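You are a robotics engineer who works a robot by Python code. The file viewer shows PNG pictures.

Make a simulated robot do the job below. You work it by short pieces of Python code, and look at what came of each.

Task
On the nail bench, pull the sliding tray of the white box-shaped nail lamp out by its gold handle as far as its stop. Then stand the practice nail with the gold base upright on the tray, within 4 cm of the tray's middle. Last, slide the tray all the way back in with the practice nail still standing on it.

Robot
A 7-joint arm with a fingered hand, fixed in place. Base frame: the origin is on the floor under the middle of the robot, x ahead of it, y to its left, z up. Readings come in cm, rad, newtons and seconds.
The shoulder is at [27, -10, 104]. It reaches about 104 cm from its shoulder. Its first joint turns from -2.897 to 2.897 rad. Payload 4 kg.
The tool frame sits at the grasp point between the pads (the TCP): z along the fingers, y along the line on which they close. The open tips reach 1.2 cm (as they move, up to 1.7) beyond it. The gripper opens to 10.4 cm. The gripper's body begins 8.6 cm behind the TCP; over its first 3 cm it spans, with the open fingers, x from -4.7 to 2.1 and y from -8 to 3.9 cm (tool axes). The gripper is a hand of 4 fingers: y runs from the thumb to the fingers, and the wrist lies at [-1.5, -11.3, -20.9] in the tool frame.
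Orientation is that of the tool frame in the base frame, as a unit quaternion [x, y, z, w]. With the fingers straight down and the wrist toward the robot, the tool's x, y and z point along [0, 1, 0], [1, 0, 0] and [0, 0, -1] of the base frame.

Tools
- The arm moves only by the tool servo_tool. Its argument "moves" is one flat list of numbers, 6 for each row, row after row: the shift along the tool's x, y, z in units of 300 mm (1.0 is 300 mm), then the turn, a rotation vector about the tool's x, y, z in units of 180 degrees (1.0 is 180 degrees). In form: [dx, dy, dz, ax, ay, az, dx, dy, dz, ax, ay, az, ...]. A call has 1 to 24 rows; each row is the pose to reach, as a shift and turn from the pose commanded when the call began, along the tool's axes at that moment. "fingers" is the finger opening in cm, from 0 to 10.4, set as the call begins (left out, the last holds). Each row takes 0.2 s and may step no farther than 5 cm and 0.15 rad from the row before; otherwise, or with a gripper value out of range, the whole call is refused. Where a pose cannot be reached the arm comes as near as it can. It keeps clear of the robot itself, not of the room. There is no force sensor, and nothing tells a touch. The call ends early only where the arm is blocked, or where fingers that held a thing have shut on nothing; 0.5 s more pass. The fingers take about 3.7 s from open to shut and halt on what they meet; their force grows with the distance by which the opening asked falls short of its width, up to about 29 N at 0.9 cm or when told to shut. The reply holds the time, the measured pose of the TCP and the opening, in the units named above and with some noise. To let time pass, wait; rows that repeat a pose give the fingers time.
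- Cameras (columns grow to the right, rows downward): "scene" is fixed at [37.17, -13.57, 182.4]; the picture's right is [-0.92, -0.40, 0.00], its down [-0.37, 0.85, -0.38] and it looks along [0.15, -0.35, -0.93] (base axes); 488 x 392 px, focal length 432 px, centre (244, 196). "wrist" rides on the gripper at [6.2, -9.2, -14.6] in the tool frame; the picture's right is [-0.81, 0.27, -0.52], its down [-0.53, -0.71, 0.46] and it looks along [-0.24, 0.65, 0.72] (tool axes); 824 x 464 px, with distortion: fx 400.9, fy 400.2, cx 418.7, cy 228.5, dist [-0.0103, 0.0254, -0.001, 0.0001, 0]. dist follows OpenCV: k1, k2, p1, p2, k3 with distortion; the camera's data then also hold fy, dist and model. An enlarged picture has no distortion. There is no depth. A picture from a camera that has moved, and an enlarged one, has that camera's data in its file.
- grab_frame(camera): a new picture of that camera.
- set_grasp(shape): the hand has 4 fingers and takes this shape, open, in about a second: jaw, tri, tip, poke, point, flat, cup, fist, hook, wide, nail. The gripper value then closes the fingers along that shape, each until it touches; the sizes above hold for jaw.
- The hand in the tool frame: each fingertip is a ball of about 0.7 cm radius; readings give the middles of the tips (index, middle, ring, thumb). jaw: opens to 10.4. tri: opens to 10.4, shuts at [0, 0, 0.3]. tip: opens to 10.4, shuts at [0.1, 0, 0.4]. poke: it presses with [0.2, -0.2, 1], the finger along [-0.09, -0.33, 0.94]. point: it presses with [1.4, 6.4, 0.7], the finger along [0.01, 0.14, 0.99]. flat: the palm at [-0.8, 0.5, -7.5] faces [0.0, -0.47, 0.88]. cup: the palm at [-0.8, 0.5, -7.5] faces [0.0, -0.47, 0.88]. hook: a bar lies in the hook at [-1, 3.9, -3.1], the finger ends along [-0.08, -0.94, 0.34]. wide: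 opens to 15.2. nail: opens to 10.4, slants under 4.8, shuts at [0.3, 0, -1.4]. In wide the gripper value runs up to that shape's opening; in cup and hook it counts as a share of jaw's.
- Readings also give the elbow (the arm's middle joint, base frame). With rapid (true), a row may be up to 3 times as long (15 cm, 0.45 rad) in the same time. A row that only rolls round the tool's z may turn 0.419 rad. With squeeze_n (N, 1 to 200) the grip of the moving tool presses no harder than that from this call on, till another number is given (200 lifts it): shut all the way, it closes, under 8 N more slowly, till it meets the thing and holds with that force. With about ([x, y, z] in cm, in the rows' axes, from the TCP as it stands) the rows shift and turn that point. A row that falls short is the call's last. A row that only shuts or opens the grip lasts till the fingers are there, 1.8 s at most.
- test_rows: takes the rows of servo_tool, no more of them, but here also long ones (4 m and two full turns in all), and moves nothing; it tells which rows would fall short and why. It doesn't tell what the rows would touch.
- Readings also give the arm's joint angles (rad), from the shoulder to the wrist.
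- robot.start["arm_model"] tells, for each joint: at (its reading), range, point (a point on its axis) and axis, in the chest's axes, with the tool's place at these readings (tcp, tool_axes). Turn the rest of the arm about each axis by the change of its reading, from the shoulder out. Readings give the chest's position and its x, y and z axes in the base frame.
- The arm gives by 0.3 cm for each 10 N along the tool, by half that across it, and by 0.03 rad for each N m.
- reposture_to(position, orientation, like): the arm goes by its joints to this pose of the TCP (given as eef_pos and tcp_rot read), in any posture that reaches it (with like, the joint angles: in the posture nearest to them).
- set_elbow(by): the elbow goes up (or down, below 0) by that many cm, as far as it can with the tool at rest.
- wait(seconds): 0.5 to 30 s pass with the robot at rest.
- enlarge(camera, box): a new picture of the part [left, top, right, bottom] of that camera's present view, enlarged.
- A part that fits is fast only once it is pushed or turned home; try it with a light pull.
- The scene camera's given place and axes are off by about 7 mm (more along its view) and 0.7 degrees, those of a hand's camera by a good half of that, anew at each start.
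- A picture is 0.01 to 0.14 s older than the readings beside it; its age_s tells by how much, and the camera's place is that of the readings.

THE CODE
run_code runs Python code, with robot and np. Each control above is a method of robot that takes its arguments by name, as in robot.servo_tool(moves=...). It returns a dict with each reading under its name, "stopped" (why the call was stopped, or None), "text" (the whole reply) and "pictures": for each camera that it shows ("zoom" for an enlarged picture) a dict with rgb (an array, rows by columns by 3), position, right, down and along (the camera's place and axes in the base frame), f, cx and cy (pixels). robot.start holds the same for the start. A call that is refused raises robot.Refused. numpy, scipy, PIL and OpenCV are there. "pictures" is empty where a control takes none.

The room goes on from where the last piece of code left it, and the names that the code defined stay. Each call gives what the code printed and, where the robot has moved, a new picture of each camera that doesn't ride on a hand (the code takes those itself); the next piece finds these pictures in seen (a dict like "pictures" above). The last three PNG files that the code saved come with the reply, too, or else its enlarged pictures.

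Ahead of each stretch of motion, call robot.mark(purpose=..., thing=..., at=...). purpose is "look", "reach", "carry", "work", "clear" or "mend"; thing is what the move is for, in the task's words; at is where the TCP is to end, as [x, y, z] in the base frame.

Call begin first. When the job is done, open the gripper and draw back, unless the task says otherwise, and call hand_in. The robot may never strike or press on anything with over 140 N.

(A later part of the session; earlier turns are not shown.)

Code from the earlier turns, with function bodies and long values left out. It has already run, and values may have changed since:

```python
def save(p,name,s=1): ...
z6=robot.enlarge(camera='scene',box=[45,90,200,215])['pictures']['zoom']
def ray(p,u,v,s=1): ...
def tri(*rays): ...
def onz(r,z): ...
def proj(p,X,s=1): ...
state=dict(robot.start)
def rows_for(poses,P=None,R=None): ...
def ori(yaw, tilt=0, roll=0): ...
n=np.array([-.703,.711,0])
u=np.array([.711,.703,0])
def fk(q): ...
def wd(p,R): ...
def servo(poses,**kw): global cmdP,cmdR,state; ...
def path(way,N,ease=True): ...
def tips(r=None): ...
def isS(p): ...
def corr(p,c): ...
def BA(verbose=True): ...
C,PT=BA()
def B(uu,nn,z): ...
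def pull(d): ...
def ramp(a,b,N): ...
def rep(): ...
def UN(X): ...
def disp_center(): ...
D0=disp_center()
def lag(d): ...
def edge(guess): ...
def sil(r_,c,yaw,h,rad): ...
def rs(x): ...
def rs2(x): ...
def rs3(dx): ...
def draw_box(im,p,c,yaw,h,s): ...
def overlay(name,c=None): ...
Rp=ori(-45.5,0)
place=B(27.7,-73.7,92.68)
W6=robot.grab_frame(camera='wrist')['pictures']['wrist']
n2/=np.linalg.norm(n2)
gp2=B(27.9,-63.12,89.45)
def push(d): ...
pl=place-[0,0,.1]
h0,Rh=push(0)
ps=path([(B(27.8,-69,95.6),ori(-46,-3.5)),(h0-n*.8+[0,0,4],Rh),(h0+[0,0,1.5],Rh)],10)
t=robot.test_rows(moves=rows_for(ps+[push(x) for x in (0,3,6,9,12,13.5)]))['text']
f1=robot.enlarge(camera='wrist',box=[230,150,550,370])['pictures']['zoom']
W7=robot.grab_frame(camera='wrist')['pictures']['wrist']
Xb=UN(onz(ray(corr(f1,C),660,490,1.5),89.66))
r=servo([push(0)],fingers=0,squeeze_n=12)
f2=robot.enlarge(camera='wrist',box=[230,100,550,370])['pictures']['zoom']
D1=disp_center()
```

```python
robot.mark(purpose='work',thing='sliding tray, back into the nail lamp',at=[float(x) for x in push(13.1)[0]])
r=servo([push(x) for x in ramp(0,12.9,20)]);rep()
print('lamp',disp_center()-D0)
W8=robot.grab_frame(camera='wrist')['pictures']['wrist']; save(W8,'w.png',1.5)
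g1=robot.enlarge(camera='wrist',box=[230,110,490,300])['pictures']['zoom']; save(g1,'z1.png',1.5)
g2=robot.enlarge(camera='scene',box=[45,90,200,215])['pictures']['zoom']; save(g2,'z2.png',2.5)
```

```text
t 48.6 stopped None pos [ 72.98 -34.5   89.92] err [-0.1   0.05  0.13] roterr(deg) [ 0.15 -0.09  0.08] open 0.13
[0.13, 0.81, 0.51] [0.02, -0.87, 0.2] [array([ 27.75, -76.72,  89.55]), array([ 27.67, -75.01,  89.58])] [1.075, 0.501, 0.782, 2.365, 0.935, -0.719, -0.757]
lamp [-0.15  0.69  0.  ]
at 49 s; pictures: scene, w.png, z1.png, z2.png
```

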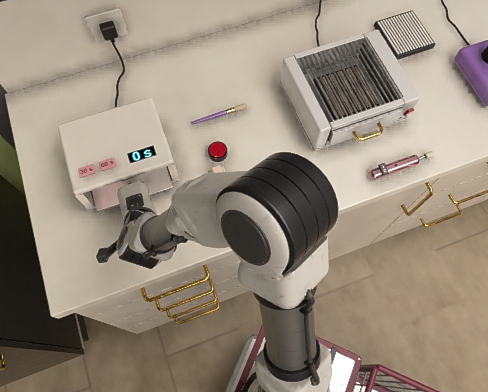

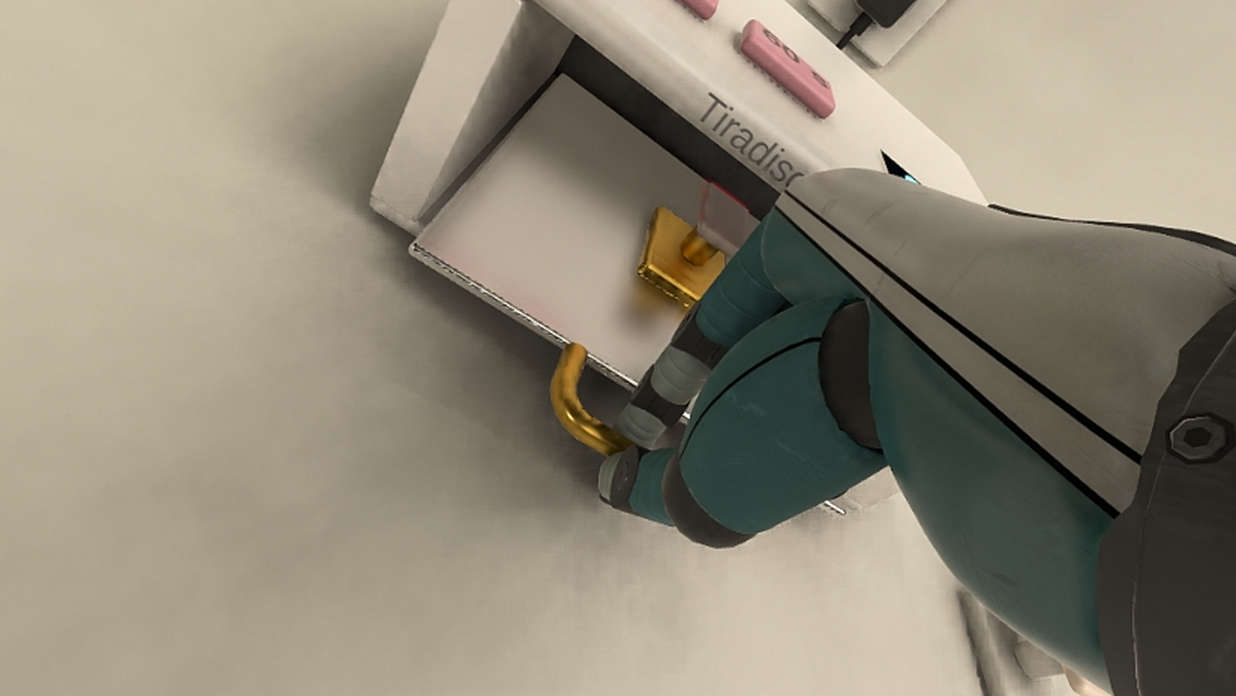

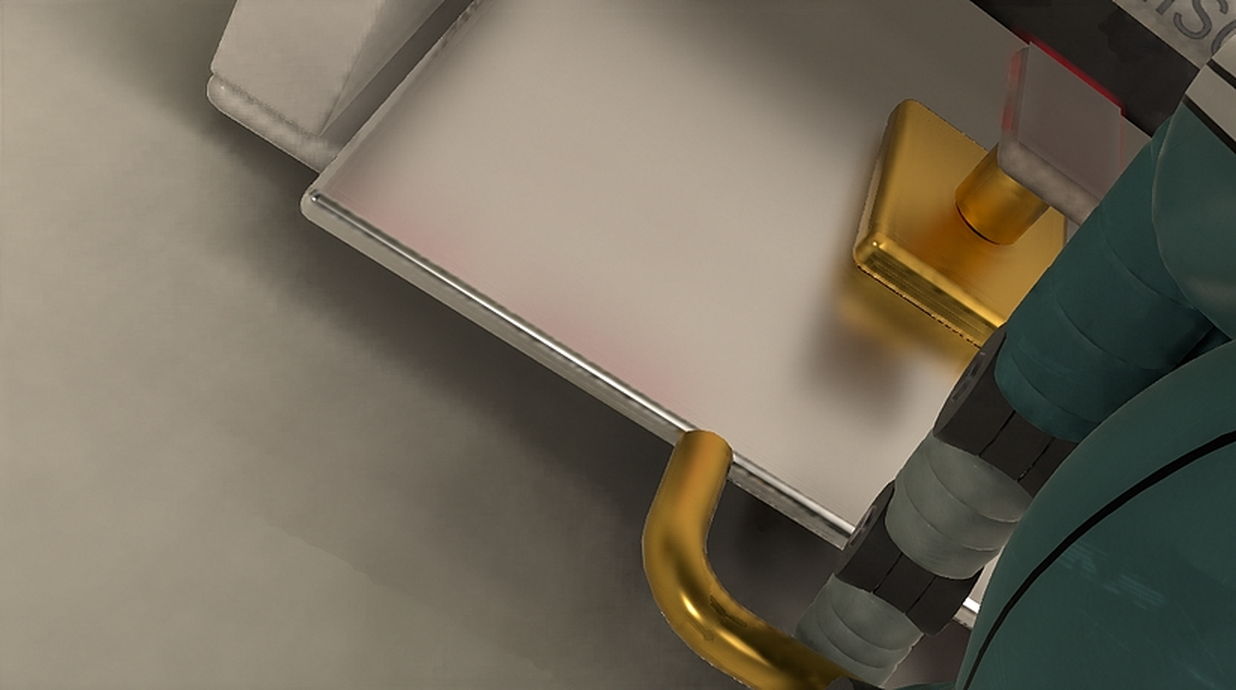

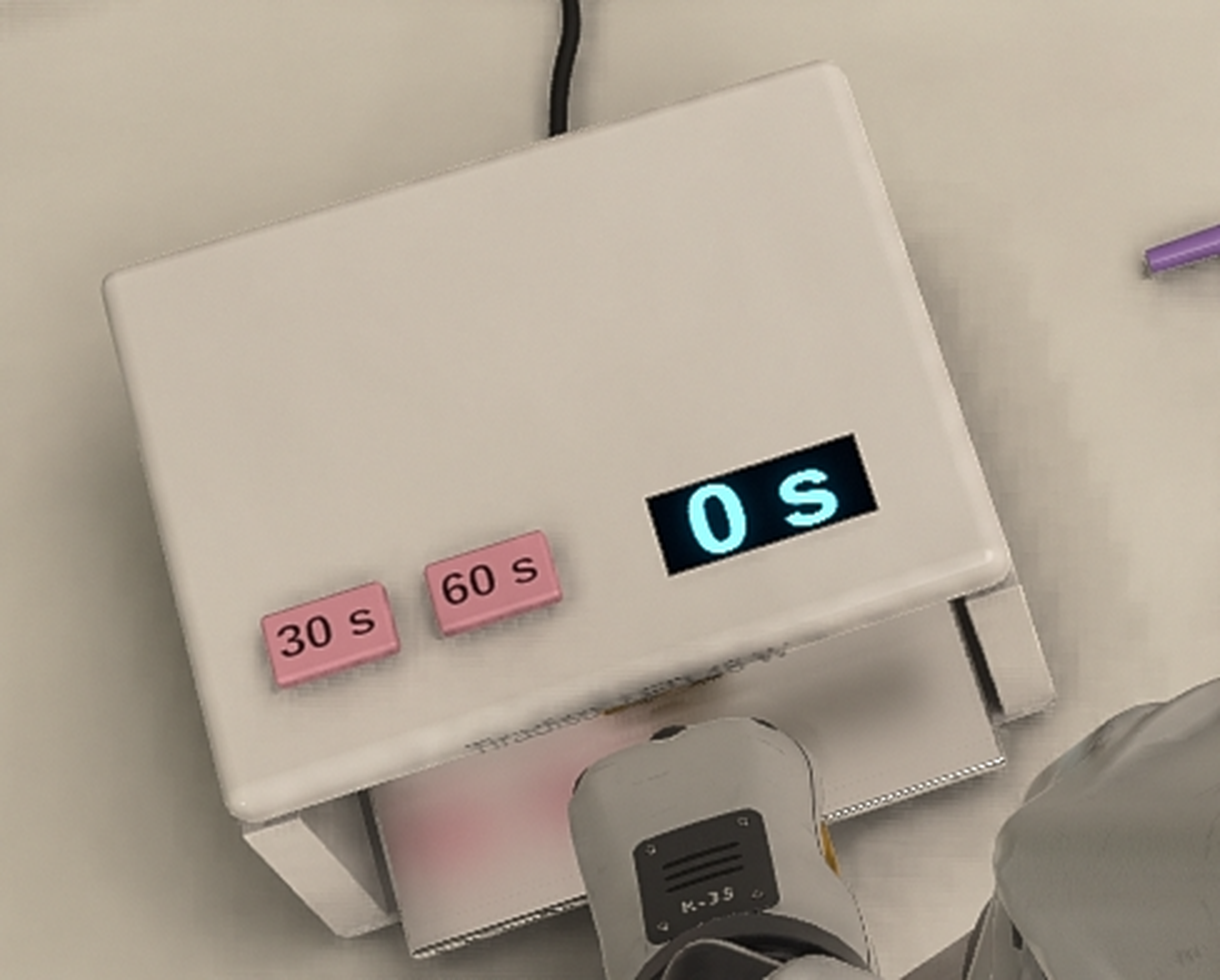

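```python
Re=push(12.9)[1];pe=push(12.9)[0]
r=servo([(pe-n2*x,Re) for x in (.25,.5,.7)]);rep()
print('lamp',disp_center()-D0)
g1=robot.enlarge(camera='wrist',box=[230,110,490,300])['pictures']['zoom']; save(g1,'z1.png',1.5)
g2=robot.enlarge(camera='scene',box=[45,90,200,215])['pictures']['zoom']; save(g2,'z2.png',2.5)
```

```text
t 49.6 stopped None pos [ 73.26 -34.97  90.  ] err [-0.31  0.08  0.21] roterr(deg) [ 0.26 -0.04 -0.02] open 0.15
[0.09, 0.64, 0.35] [-0.04, -1.13, 0.26] [array([ 27.58, -77.06,  89.76]), array([ 27.48, -75.29,  89.55])] [1.089, 0.51, 0.794, 2.353, 0.944, -0.717, -0.78]
lamp [-0.15  0.69  0.  ]
at 50 s; pictures: scene, z1.png, z2.png
```

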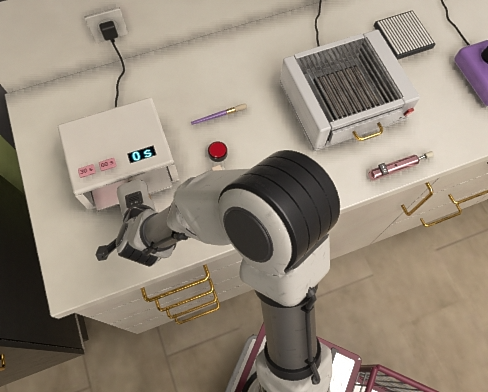

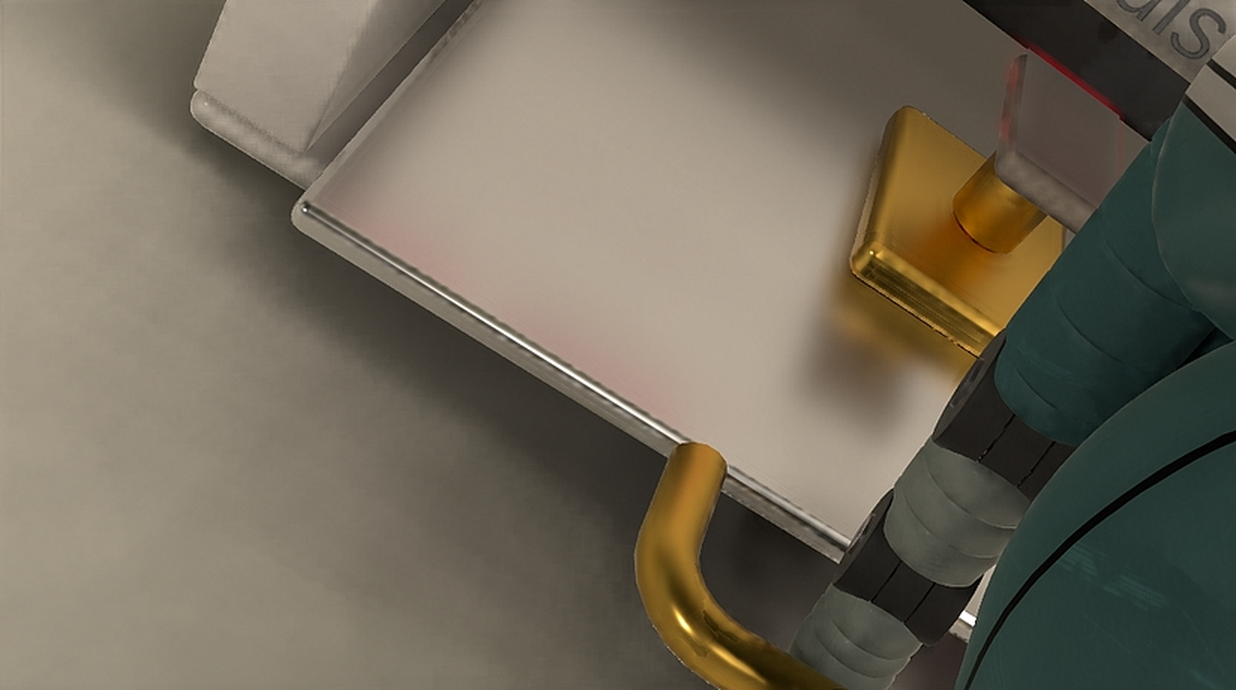

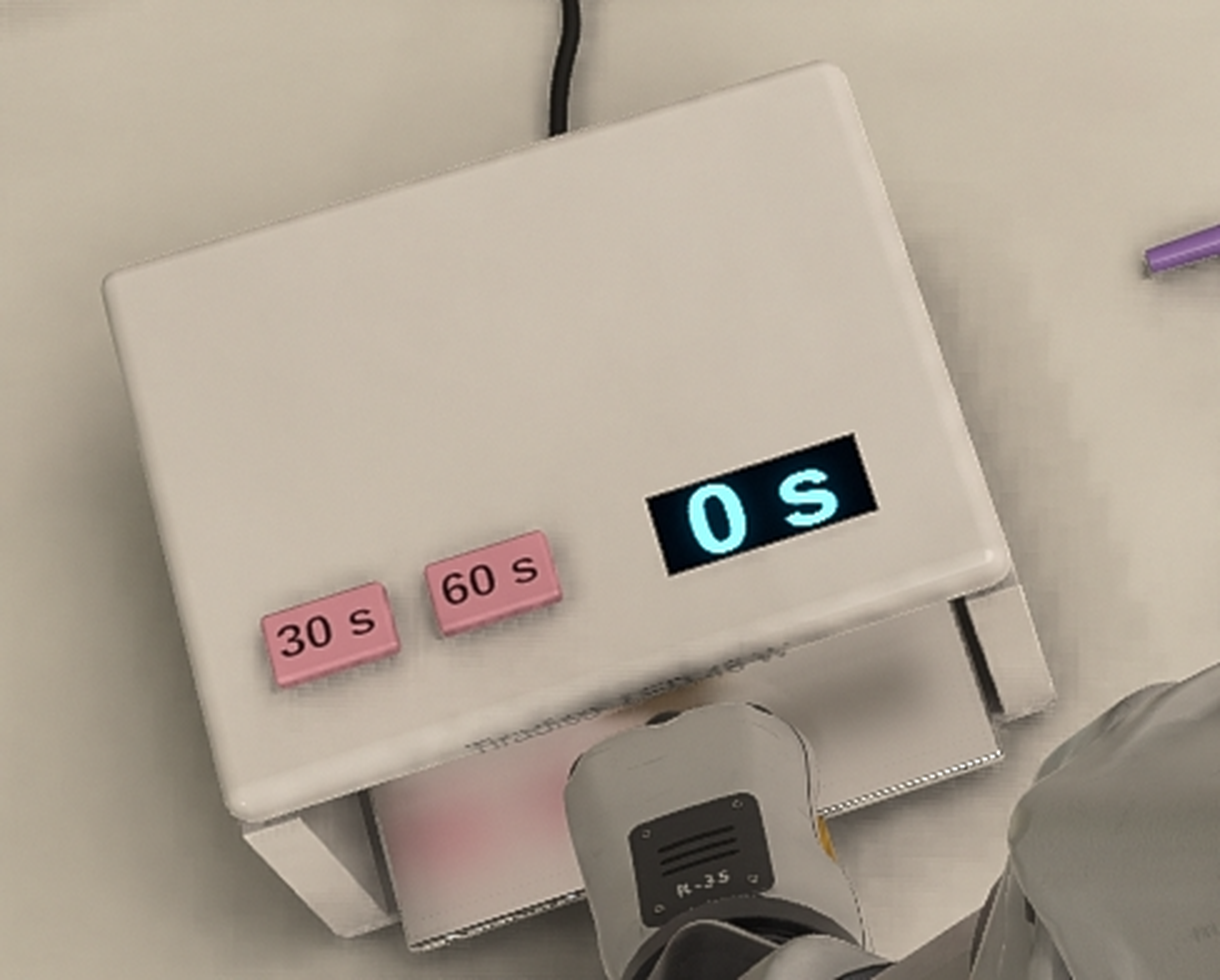

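```python
end=B(27.5,-66.5,103)
robot.mark(purpose='clear',thing='gold handle of the tray',at=[float(x) for x in end])
p1=pe-n2*.45
r=servo([(pe-n2*.6,Re),(p1,Re),(p1,Re)],fingers=1.8);rep()
assert r['opening']>1.3
r=servo([(p1+[0,0,.7],Re),(p1+n2*.1+[0,0,2.2],Re)]);rep()
ps=path([(B(27.5,-72,96.5),ori(-46,5)),(end,ori(-45,0))],10)
t=robot.test_rows(moves=rows_for(ps))['text'];print(t)
if t.startswith('every'):
    r=servo(ps,fingers=8,squeeze_n=200);rep()
print('lamp',disp_center()-D0)
W9=robot.grab_frame(camera='wrist')['pictures']['wrist']; save(W9,'w.png',1.5)
g3=robot.enlarge(camera='wrist',box=[240,90,540,330])['pictures']['zoom']; save(g3,'z1.png',1.5)
g2=robot.enlarge(camera='scene',box=[45,90,200,215])['pictures']['zoom']; save(g2,'z2.png',2.5)
```

```text
t 50.7 stopped None pos [ 73.14 -35.07  89.76] err [-0.25 -0.2  -0.03] roterr(deg) [ 0.19 -0.19  0.07] open 1.81
[0.0, 1.37, 0.37] [-0.01, -1.78, 0.31] [array([ 27.32, -77.76,  89.63]), array([ 27.37, -74.65,  89.15])] [1.089, 0.515, 0.792, 2.354, 0.937, -0.724, -0.775]
t 51.6 stopped None pos [ 73.07 -34.88  91.73] err [-0.25 -0.08 -0.26] roterr(deg) [ 0.04 -0.13  0.08] open 1.83
[-0.02, 1.68, 0.43] [-0.04, -1.67, 0.34] [array([ 27.38, -77.9 ,  91.59]), array([ 27.42, -74.58,  91.11])] [1.096, 0.449, 0.794, 2.353, 0.99, -0.668, -0.805]
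every row is in reach
fingertips at the last pose, as now bent (base frame): [[67.4, -29.2, 102.7], [65.4, -28.4, 107.9], [64.0, -29.3, 108.6], [65.0, -26.8, 102.8]]
t 54.0 stopped None pos [ 66.35 -28.08 103.25] err [ 0.05 -0.13  0.25] roterr(deg) [-0.3   0.12 -0.03] open 7.92
[0.06, 4.79, 0.43] [0.0, -4.75, 0.28] [array([ 27.52, -71.4 , 102.85]), array([ 27.41, -61.86, 102.95])] [1.101, -0.084, 0.719, 2.368, 2.435, -0.295, -2.101]
lamp [-0.15  0.68  0.  ]
at 54 s; pictures: scene, w.png, z1.png, z2.png
```

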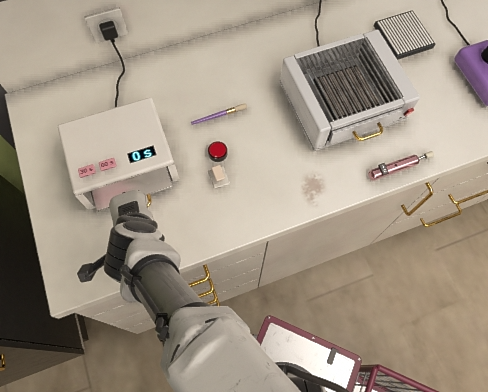

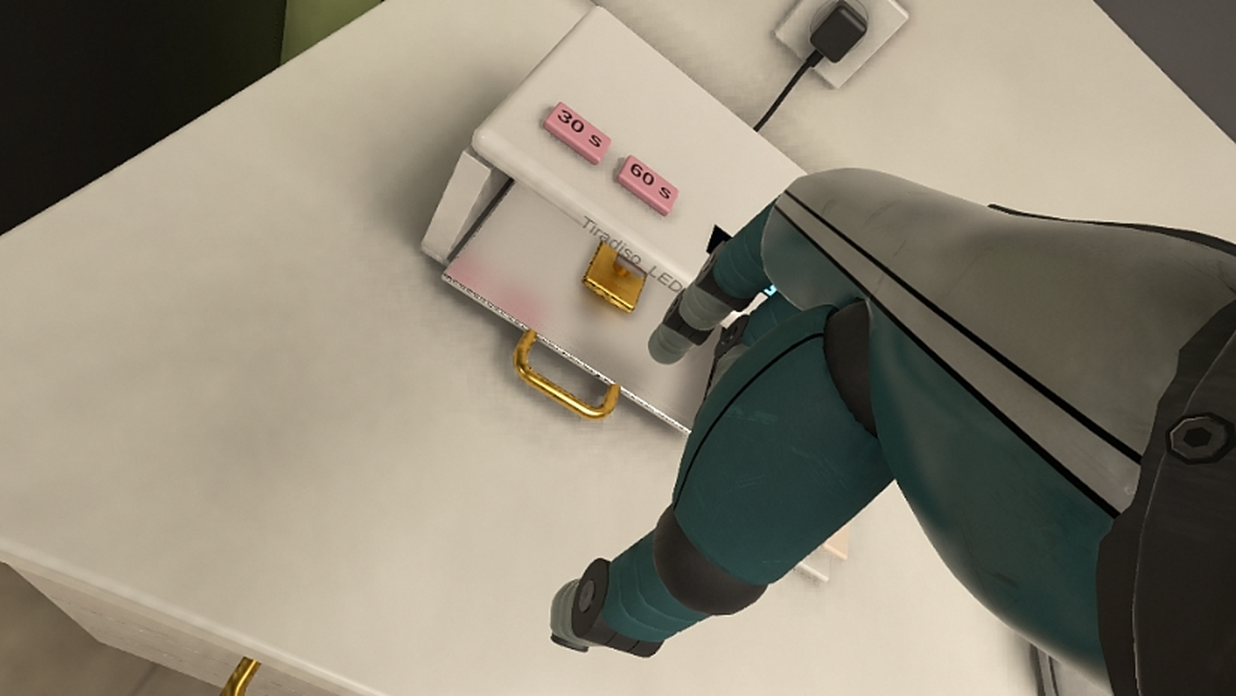

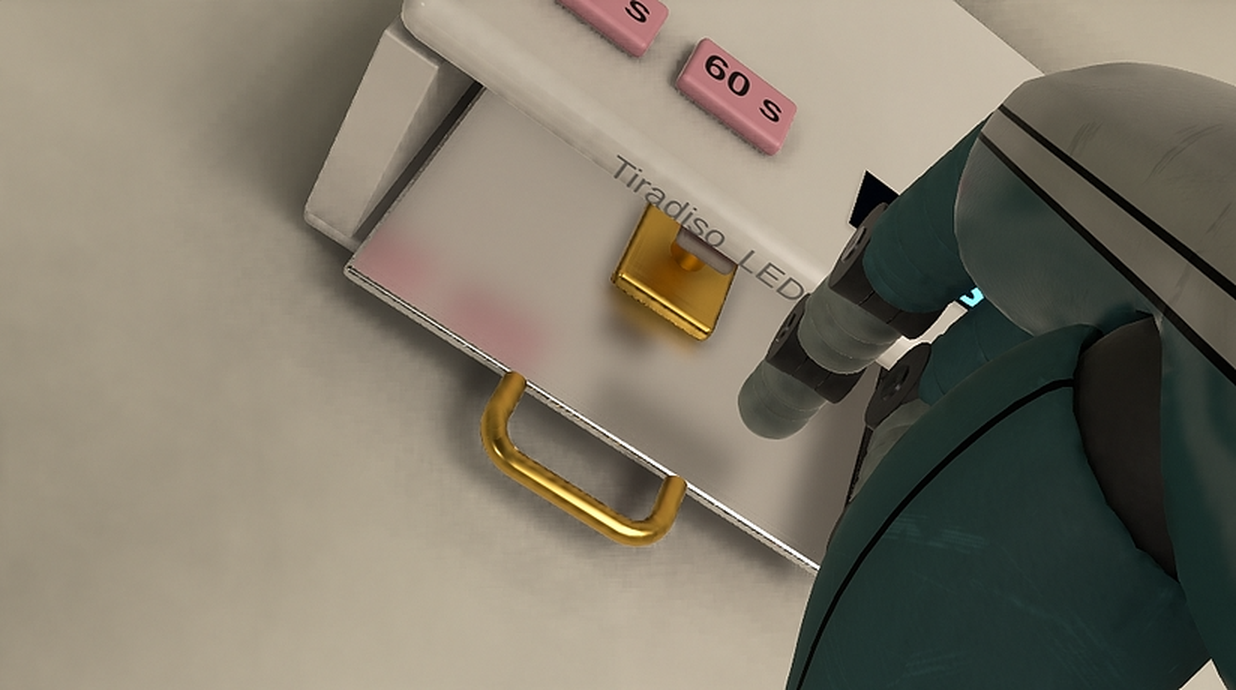

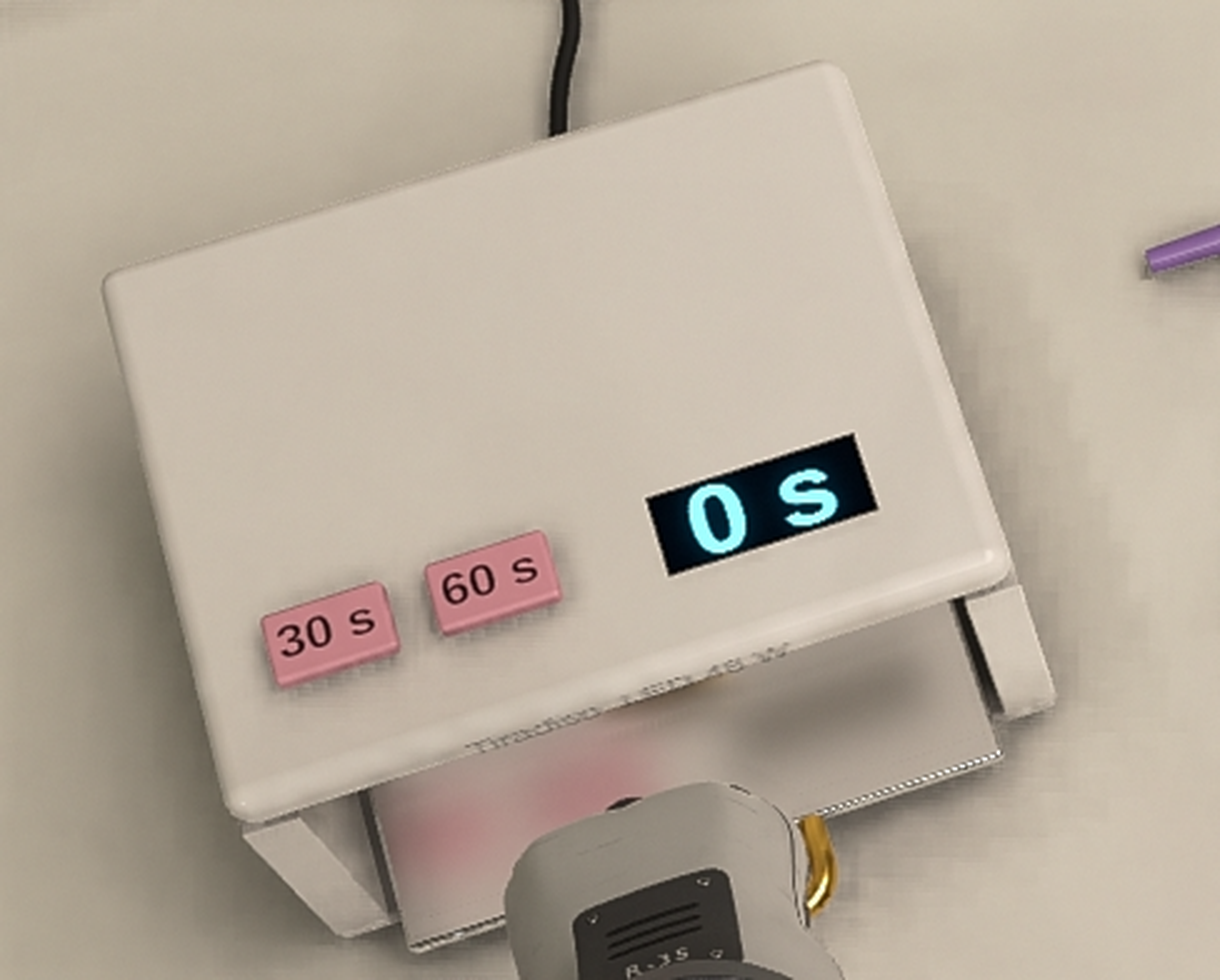

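```python
q=corr(g3,C)
fl,fr=[UN(onz(ray(q,*a,1.5),89.9)) for a in [(613,280),(707,338)]]
hl,hr=[UN(onz(ray(q,*a,1.5),89.7)) for a in [(515,379),(677,483)]]
print('nail minus tray middle',((fl+fr)/2-[0,2.45,0]-((hl+hr)/2-[0,8.75,0]))[:2])
for nm,p,t_,b_ in [('start',z6,(992,735),(1044,688)),('end',g2,(1003,755),(1055,708))]:
    print(nm,(UN(onz(ray(corr(p,C),*t_,2.5),89.65))-UN(onz(ray(corr(p,C),*b_,2.5),88.7)))[1])
```

```text
nail minus tray middle [-0.15  0.5 ]
start 1.3827861572830358
end 1.3687029255354872
at 54 s; pictures: none, as the robot has not moved
```

Request:
hand_in()

```text
Handed in.
```

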